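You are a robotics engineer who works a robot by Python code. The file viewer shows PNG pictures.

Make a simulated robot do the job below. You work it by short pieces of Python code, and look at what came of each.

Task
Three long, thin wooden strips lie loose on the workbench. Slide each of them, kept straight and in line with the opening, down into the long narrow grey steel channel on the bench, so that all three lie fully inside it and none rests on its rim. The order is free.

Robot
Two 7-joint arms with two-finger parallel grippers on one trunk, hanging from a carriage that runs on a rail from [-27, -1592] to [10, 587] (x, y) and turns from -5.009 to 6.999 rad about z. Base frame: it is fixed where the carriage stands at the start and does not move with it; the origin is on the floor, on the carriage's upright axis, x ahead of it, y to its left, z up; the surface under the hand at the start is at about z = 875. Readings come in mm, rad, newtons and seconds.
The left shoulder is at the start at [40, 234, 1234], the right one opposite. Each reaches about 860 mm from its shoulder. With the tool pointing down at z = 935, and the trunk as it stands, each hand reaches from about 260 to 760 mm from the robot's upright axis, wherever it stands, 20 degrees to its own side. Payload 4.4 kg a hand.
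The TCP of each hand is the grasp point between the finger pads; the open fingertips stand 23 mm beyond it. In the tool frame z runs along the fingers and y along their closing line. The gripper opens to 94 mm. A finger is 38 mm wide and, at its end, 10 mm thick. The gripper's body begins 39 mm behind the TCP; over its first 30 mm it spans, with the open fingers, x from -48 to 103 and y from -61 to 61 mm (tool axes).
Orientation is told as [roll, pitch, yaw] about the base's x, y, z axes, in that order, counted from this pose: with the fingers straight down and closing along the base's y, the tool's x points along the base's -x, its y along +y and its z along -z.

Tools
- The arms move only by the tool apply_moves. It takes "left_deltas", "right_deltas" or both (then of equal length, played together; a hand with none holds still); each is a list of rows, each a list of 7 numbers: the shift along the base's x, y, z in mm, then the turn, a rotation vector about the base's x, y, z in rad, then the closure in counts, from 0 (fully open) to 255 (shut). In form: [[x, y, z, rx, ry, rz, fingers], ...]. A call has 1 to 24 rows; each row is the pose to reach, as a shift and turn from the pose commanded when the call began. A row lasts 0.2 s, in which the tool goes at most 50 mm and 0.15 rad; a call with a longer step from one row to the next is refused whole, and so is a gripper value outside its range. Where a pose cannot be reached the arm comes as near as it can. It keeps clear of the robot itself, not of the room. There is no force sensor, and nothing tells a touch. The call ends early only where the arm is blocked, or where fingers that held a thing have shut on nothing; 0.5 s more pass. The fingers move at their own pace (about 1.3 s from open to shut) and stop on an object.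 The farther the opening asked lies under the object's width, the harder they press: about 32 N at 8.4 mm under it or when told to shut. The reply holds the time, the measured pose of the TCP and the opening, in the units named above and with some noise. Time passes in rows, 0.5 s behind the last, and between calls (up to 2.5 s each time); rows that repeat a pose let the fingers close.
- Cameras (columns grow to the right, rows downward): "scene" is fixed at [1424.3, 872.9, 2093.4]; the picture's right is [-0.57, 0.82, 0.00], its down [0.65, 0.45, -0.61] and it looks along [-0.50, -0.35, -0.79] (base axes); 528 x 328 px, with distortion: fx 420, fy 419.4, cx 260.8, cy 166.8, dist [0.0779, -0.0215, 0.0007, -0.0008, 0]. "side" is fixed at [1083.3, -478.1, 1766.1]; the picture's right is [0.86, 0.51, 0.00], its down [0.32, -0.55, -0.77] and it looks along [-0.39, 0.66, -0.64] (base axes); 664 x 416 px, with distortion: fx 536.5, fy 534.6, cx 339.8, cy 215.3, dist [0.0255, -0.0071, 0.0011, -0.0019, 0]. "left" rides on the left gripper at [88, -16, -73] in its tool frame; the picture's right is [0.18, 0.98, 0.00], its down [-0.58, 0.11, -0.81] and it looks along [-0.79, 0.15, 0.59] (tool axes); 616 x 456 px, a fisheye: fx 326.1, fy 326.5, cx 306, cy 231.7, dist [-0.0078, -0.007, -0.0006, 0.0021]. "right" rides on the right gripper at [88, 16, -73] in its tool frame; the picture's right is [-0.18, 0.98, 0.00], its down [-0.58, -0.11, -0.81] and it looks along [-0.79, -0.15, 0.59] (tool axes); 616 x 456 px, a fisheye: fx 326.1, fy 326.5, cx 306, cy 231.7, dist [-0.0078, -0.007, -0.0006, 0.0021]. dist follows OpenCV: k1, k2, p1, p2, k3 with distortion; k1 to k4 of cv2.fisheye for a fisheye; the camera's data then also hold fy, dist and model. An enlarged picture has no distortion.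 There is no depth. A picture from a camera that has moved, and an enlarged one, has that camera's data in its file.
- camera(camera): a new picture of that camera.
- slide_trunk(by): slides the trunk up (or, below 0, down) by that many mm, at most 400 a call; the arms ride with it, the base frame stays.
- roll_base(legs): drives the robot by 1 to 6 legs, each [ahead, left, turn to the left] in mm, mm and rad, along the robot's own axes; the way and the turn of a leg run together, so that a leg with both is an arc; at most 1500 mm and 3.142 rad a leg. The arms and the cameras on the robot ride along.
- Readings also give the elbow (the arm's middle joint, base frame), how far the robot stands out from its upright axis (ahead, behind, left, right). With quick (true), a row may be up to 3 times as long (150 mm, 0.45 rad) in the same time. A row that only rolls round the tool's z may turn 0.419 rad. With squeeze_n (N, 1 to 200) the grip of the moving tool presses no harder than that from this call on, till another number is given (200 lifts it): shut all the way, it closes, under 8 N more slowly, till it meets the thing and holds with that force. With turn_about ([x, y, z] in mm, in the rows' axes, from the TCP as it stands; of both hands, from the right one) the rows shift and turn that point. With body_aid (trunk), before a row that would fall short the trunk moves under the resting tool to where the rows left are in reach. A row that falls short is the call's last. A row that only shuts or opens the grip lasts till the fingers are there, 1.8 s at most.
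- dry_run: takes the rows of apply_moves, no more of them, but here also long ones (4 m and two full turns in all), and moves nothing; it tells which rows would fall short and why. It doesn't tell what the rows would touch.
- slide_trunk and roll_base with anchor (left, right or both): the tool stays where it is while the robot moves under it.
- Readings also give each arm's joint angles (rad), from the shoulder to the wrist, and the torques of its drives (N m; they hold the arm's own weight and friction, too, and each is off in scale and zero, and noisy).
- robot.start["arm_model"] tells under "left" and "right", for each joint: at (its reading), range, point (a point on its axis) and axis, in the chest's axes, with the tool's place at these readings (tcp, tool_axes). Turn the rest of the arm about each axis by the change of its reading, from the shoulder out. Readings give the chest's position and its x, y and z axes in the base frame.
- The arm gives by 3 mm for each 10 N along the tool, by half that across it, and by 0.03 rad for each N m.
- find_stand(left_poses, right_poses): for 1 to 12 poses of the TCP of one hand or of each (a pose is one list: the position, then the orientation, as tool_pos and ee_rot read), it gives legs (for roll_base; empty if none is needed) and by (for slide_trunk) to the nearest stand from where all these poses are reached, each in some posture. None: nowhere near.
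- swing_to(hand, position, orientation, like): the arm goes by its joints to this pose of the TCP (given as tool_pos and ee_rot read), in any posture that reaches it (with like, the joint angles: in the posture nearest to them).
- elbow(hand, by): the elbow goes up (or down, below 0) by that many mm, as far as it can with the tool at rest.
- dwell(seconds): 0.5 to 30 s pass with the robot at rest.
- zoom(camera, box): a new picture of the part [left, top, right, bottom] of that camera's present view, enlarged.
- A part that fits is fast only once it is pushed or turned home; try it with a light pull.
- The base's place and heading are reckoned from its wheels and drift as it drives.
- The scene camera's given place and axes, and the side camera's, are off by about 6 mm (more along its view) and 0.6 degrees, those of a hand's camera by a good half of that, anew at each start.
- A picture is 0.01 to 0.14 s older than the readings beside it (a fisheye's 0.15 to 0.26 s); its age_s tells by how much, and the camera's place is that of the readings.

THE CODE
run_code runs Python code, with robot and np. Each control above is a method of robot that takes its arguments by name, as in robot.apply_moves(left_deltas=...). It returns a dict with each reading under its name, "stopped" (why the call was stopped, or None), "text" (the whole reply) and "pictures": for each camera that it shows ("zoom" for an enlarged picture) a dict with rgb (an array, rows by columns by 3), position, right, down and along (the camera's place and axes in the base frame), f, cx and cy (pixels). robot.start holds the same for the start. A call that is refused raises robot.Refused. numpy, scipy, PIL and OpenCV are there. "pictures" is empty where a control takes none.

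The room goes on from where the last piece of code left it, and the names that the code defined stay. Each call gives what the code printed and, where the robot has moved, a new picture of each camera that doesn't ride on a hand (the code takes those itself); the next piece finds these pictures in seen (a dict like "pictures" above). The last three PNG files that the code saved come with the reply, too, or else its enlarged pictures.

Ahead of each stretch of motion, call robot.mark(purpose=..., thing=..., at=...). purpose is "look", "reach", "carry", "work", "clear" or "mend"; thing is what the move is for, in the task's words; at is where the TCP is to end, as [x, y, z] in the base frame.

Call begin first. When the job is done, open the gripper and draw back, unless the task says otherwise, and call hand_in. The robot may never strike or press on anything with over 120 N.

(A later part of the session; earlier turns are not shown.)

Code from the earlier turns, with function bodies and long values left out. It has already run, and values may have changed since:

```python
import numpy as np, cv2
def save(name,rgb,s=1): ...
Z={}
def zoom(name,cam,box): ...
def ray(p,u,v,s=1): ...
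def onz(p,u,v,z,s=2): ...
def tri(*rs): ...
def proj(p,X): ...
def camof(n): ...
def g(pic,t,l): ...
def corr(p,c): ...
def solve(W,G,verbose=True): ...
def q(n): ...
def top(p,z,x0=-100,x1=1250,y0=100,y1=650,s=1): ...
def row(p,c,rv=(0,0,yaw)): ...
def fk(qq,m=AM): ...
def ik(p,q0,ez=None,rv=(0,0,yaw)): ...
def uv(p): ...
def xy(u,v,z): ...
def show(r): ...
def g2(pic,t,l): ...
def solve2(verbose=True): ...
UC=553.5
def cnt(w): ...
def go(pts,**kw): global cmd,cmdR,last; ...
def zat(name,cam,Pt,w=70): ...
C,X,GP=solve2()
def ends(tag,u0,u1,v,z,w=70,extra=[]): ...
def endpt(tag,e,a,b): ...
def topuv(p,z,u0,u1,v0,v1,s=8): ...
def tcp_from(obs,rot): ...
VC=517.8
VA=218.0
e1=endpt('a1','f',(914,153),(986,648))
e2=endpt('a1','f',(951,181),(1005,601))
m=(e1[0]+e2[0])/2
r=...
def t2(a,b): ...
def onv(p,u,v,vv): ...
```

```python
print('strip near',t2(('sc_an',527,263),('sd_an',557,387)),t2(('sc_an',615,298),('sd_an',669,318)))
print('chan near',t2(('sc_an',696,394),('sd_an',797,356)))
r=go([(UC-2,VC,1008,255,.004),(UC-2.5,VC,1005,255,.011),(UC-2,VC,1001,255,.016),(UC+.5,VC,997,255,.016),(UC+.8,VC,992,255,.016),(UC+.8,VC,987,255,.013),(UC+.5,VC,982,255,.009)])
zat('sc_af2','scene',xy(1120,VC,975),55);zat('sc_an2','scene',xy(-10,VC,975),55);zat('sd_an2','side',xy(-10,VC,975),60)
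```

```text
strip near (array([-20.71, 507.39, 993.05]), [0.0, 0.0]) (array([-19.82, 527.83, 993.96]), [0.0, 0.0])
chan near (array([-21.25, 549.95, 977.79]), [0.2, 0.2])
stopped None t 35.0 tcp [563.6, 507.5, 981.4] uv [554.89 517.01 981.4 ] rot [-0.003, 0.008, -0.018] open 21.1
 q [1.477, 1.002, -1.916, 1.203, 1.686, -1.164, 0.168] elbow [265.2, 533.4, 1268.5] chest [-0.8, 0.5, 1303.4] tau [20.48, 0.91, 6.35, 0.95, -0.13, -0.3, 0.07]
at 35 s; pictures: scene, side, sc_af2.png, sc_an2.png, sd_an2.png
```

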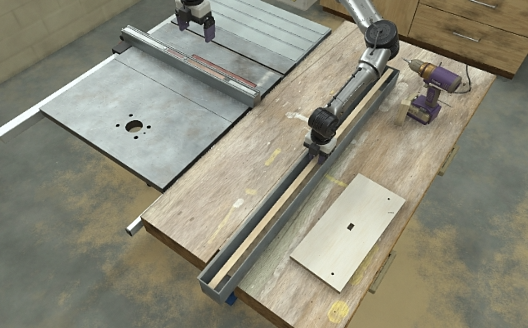

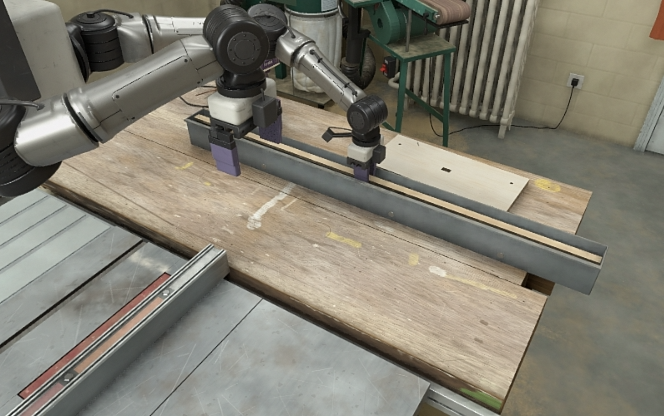

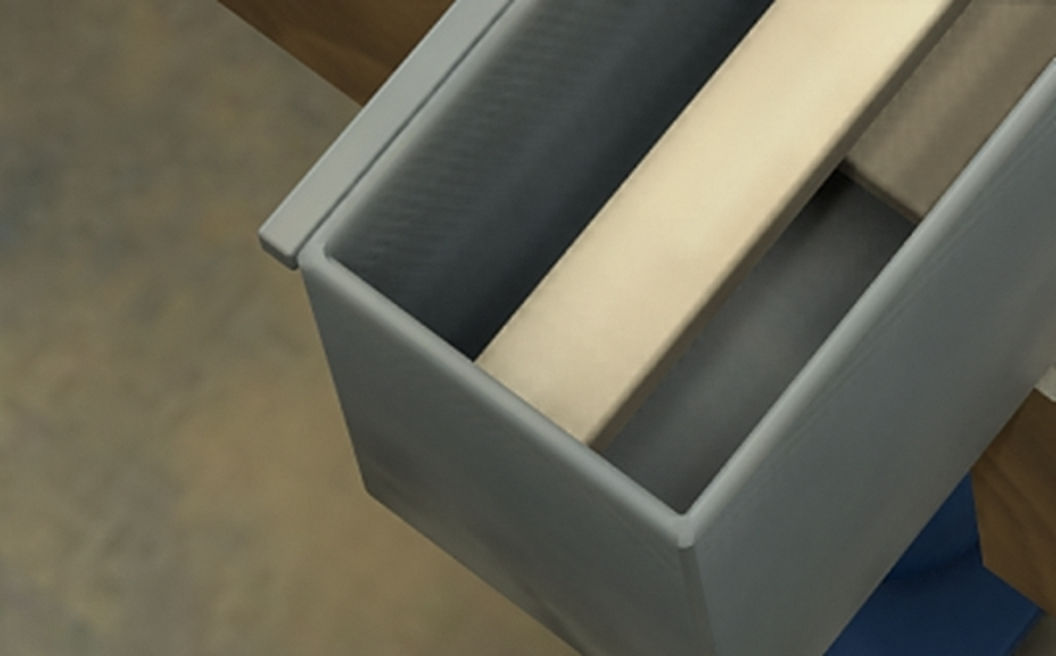

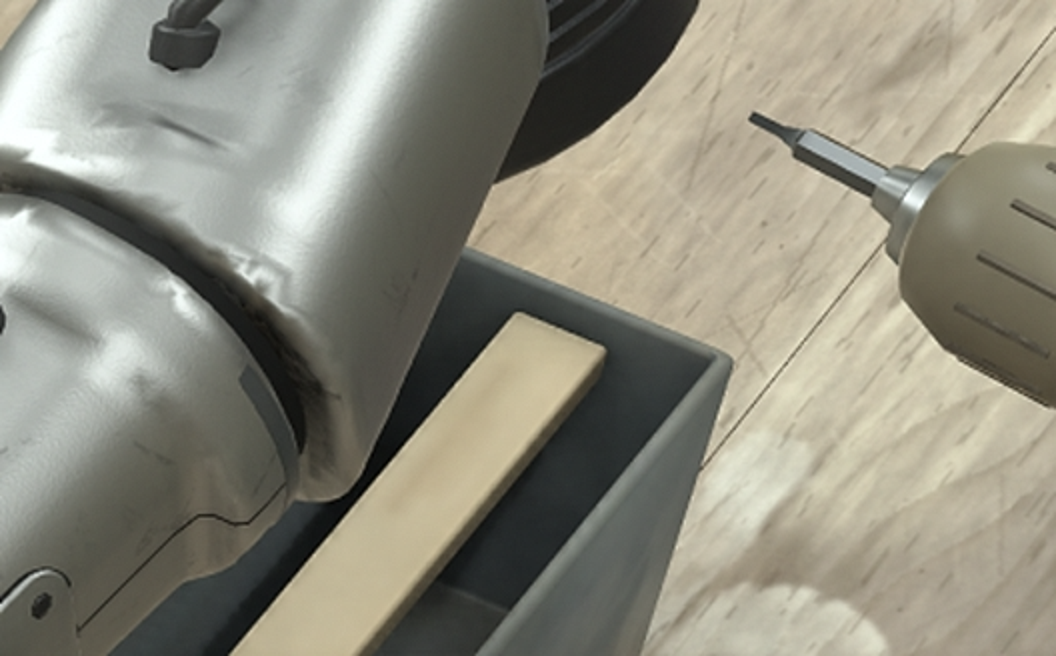

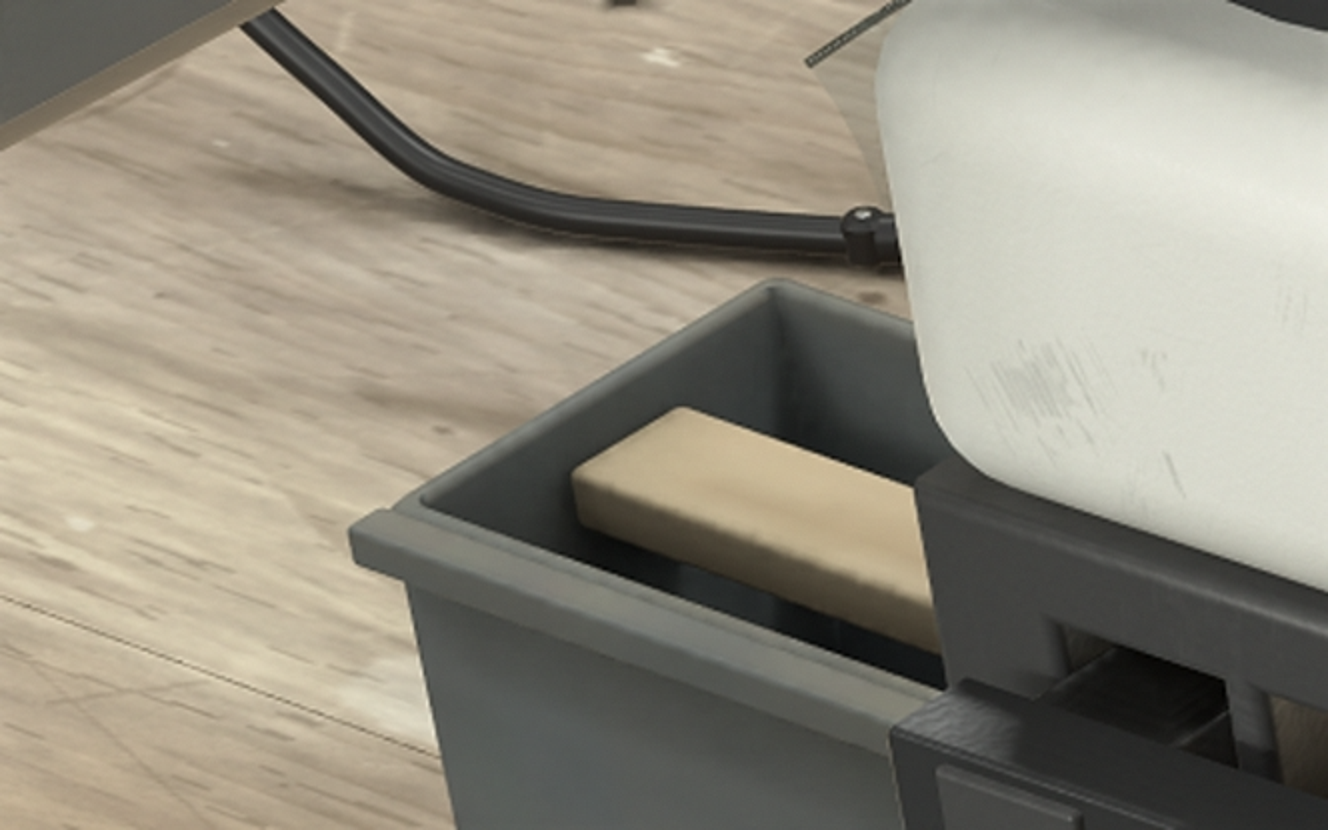

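```python
print('strip near',t2(('sc_an2',517,311),('sd_an2',570,472)),t2(('sc_an2',608,348),('sd_an2',682,404)))
U2=UC-.3
r=go([(UC,VC,977,255,.005),(U2,VC,968,255,.001),(U2,VC,957,255),(U2,VC,948,255),(U2,VC,942.5,255)])
ends('a3',-10,1110,VC,935,80)
Z['l12']=robot.camera(camera='left')['pictures']['left'];save('l12.png',np.clip(Z['l12']['rgb']*1.5,0,255),1)
```

```text
strip near (array([-19.26, 506.99, 971.05]), [0.0, 0.0]) (array([-19.09, 528.17, 971.23]), [0.0, 0.0])
stopped None t 36.5 tcp [561.7, 509.5, 942.0] uv [552.96 518.97 942.  ] rot [-0.001, -0.001, -0.018] open 21.1
 q [1.414, 0.967, -1.937, 1.147, 1.702, -1.08, 0.147] elbow [274.5, 526.8, 1252.7] chest [-1.3, 0.2, 1303.2] tau [20.93, 2.6, 6.44, 1.13, -0.06, -0.22, 0.06]
at 36 s; pictures: scene, side, ends_a3.png, l12.png
```

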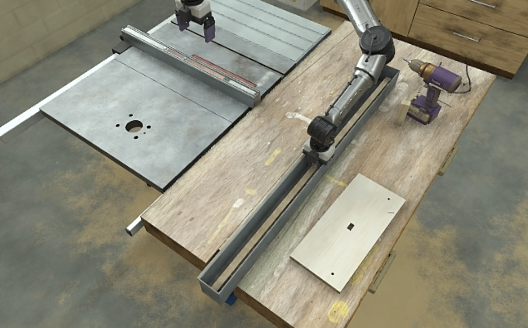

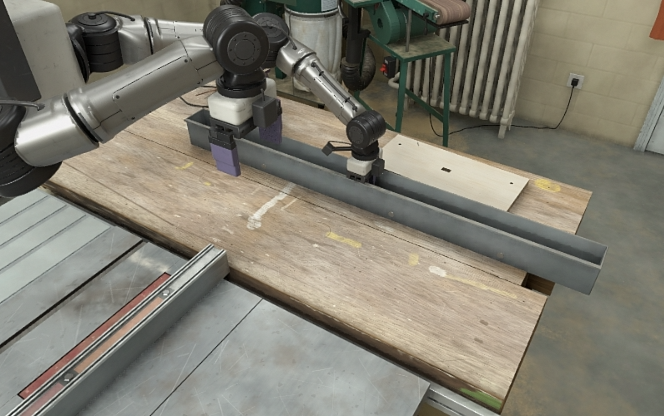

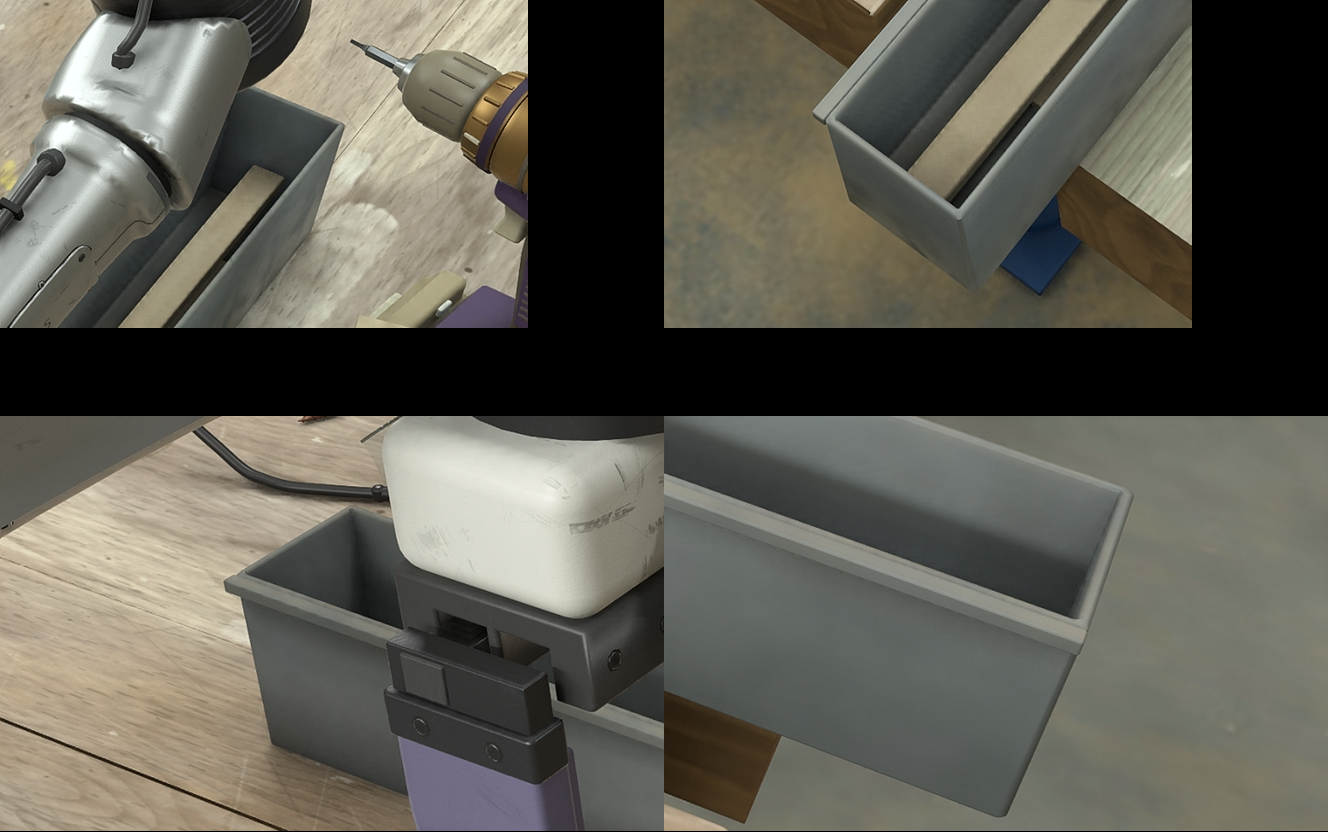

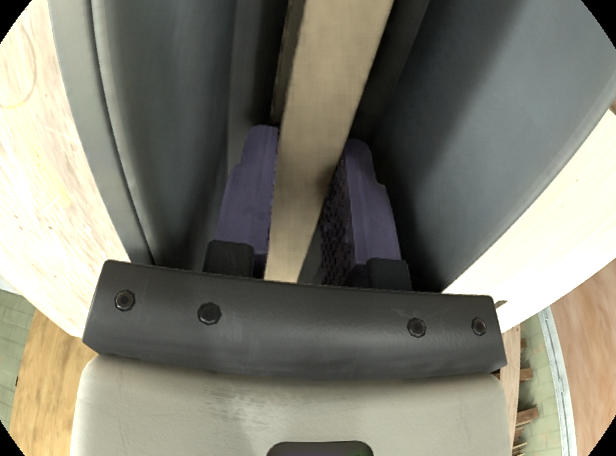

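```python
robot.mark(purpose='clear',thing='longest wooden strip',at=xy(535,490,1130).tolist())
c0=cnt(28)
r=go([(U2,VC,942.5,c0)])
r=go([(U2,VC,952,c0),(U2,VC,975,c0),(U2,VC,1005,c0),(U2-1,VC-1,1040,c0),(548,511,1075,0),(541,500,1105,0),(537,493,1122,0),(535,490,1130,0)])
zoom('sc_f1','scene',[185,205,290,305]);zoom('sc_f2','scene',[335,55,410,125])
Z['l13']=robot.camera(camera='left')['pictures']['left'];save('l13.png',np.clip(Z['l13']['rgb']*1.2,0,255),2)
```

```text
stopped None t 37.2 tcp [561.9, 509.4, 942.3] uv [553.16 518.88 942.3 ] rot [-0.001, -0.001, -0.018] open 28.3
 q [1.412, 0.967, -1.937, 1.147, 1.702, -1.08, 0.147] elbow [274.5, 526.8, 1252.7] chest [-1.1, 0.2, 1303.3] tau [20.15, 2.54, 5.76, 1.22, -0.04, -0.18, 0.06]
stopped None t 39.2 tcp [544.3, 481.0, 1131.1] uv [ 536.04  490.18 1131.1 ] rot [-0.003, 0.0, -0.018] open 93.9
 q [1.772, 1.117, -1.89, 1.473, 1.676, -1.443, 0.316] elbow [227.7, 559.4, 1333.5] chest [0.0, -0.1, 1302.8] tau [17.91, -4.02, 7.56, 1.21, 0.02, -0.23, 0.01]
sc_f1 (328, 528, 3) {'position': array([1424.3,  872.9, 2093.4]), 'right': array([-0.57,  0.82,  0.  ]), 'down': array([ 0.65,  0.45, -0.61]), 'along': array([-0.5 , -0.35, -0.79]), 'f': 1392.8, 'cx': 340.8, 'cy': -126.5, 'age_s': 0.034}
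sc_f2 (328, 528, 3) {'position': array([1424.3,  872.9, 2093.4]), 'right': array([-0.57,  0.82,  0.  ]), 'down': array([ 0.65,  0.45, -0.61]), 'along': array([-0.5 , -0.35, -0.79]), 'f': 1978.6, 'cx': -258.1, 'cy': 524.0, 'age_s': 0.034}
at 39 s; pictures: scene, side, sc_f1.png, sc_f2.png, l13.png
```

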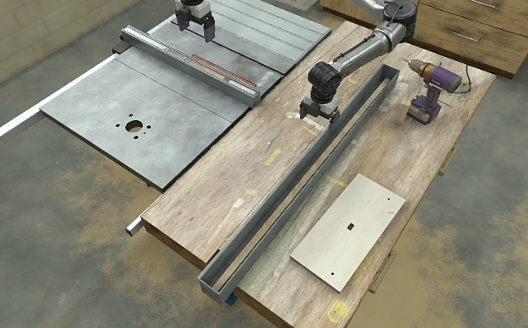

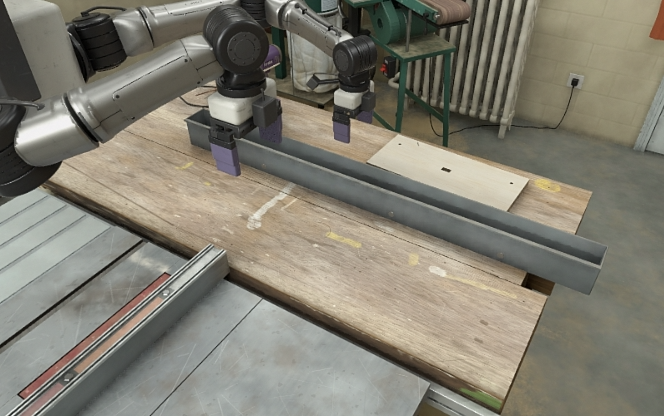

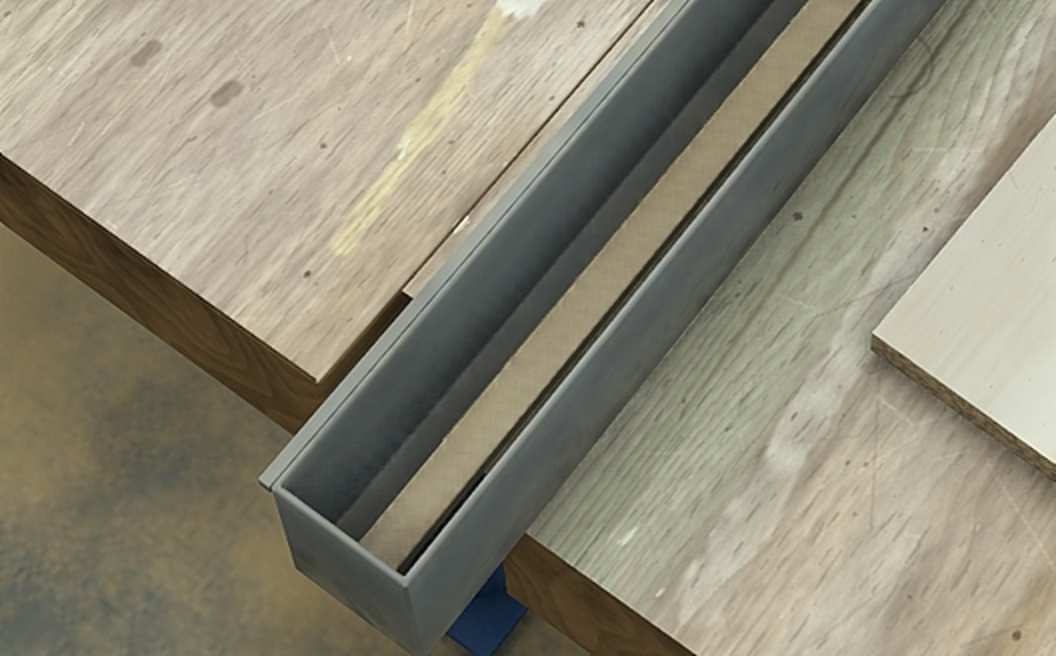

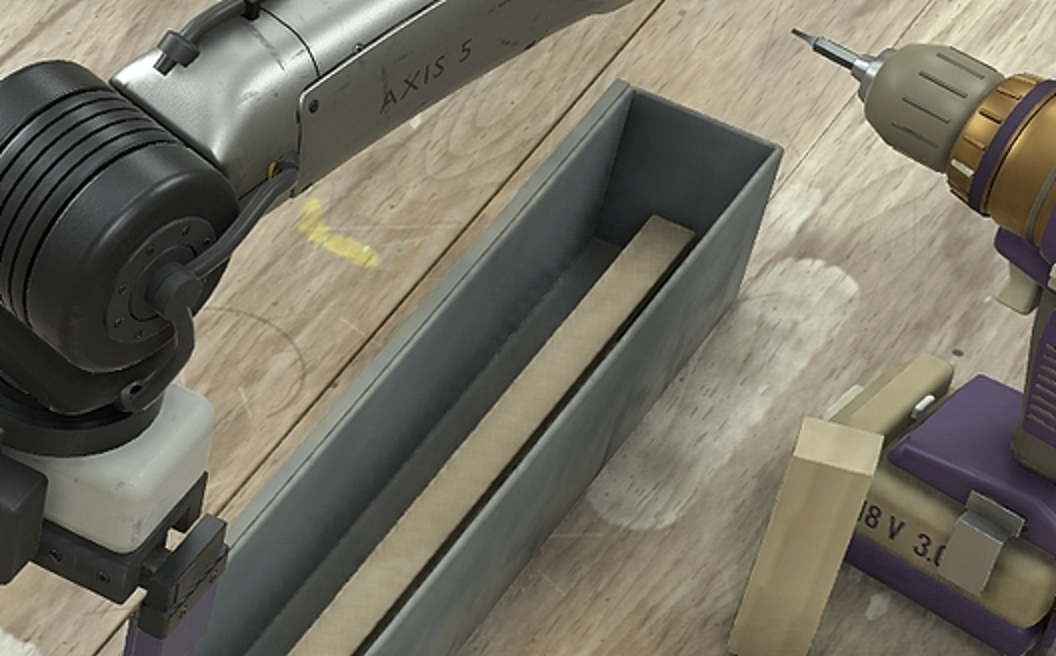

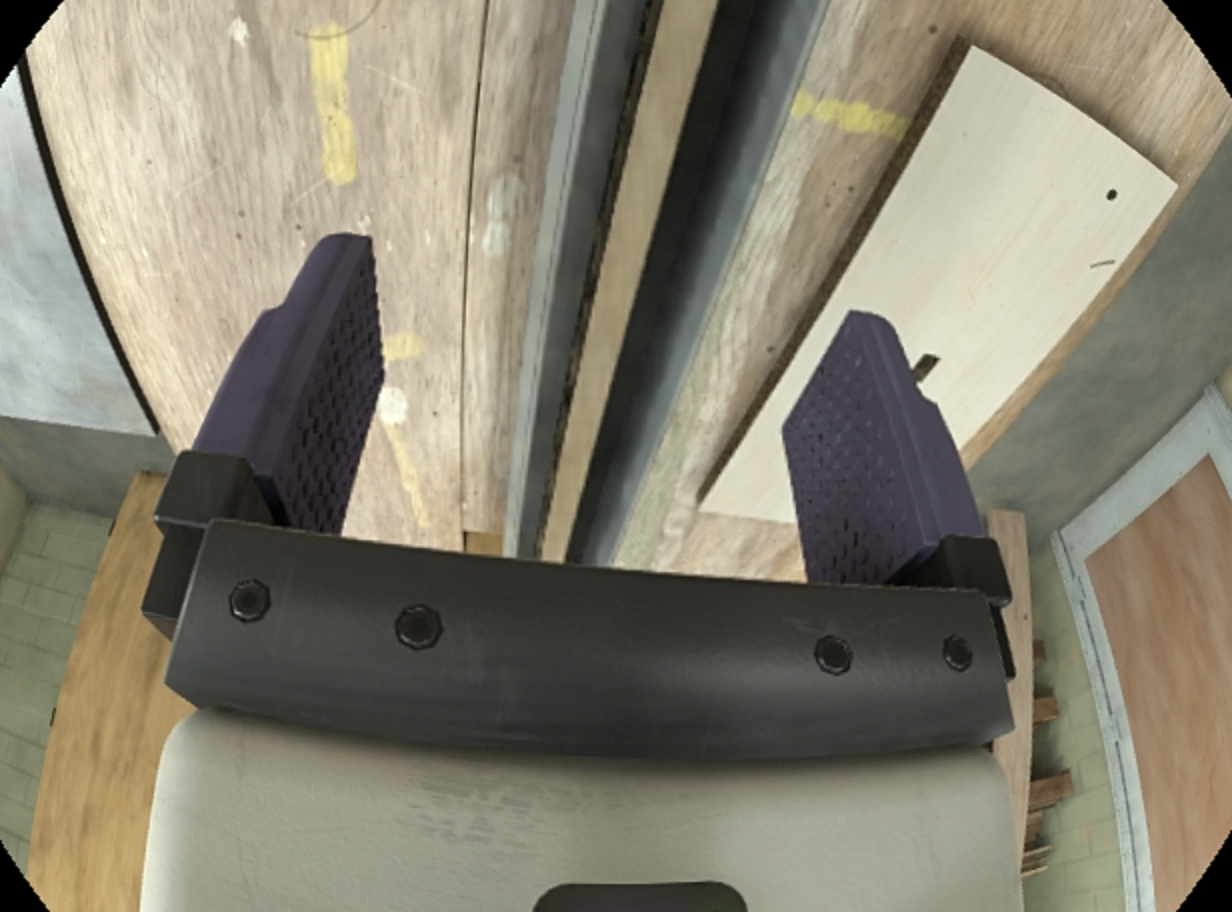

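```python
def onu(p,u,v,uu):
    o,d=ray(p,u,v,2);o=uv(o);d=uv(d);return o+d*(uu-o[0])/d[0]
print('top strip near end',onu(q('sc_f2'),654,214,-20),onu(q('sc_f2'),695,232,-20))
print('channel',uv(onz(q('sc_f2'),632,91,977.5)),uv(X['cn-']),uv(onz(q('sc_f1'),281,486,977.5)),uv(X['cf-']))
print('drill',onz(q('sc_f2'),794,31,1098),onz(q('sc_e1'),688,44,1098))
print('board',onz(q('l13'),972,45,X['board1'][2]),X['board1'])
```

```text
top strip near end [-20.   507.27 920.91] [-20.   527.45 920.53]
channel [-20.79 482.16 977.5 ] [-21.29 483.01 977.5 ] [1128.73  483.63  977.5 ] [1128.66  483.95  977.47]
drill [  70.87  562.4  1098.  ] [  71.08  561.91 1098.  ]
board [494.46 642.89 908.  ] [495.54 643.34 908.  ]
at 39 s; pictures: none, as the robot has not moved
```

Request:
hand_in()

```text
Handed in.
```

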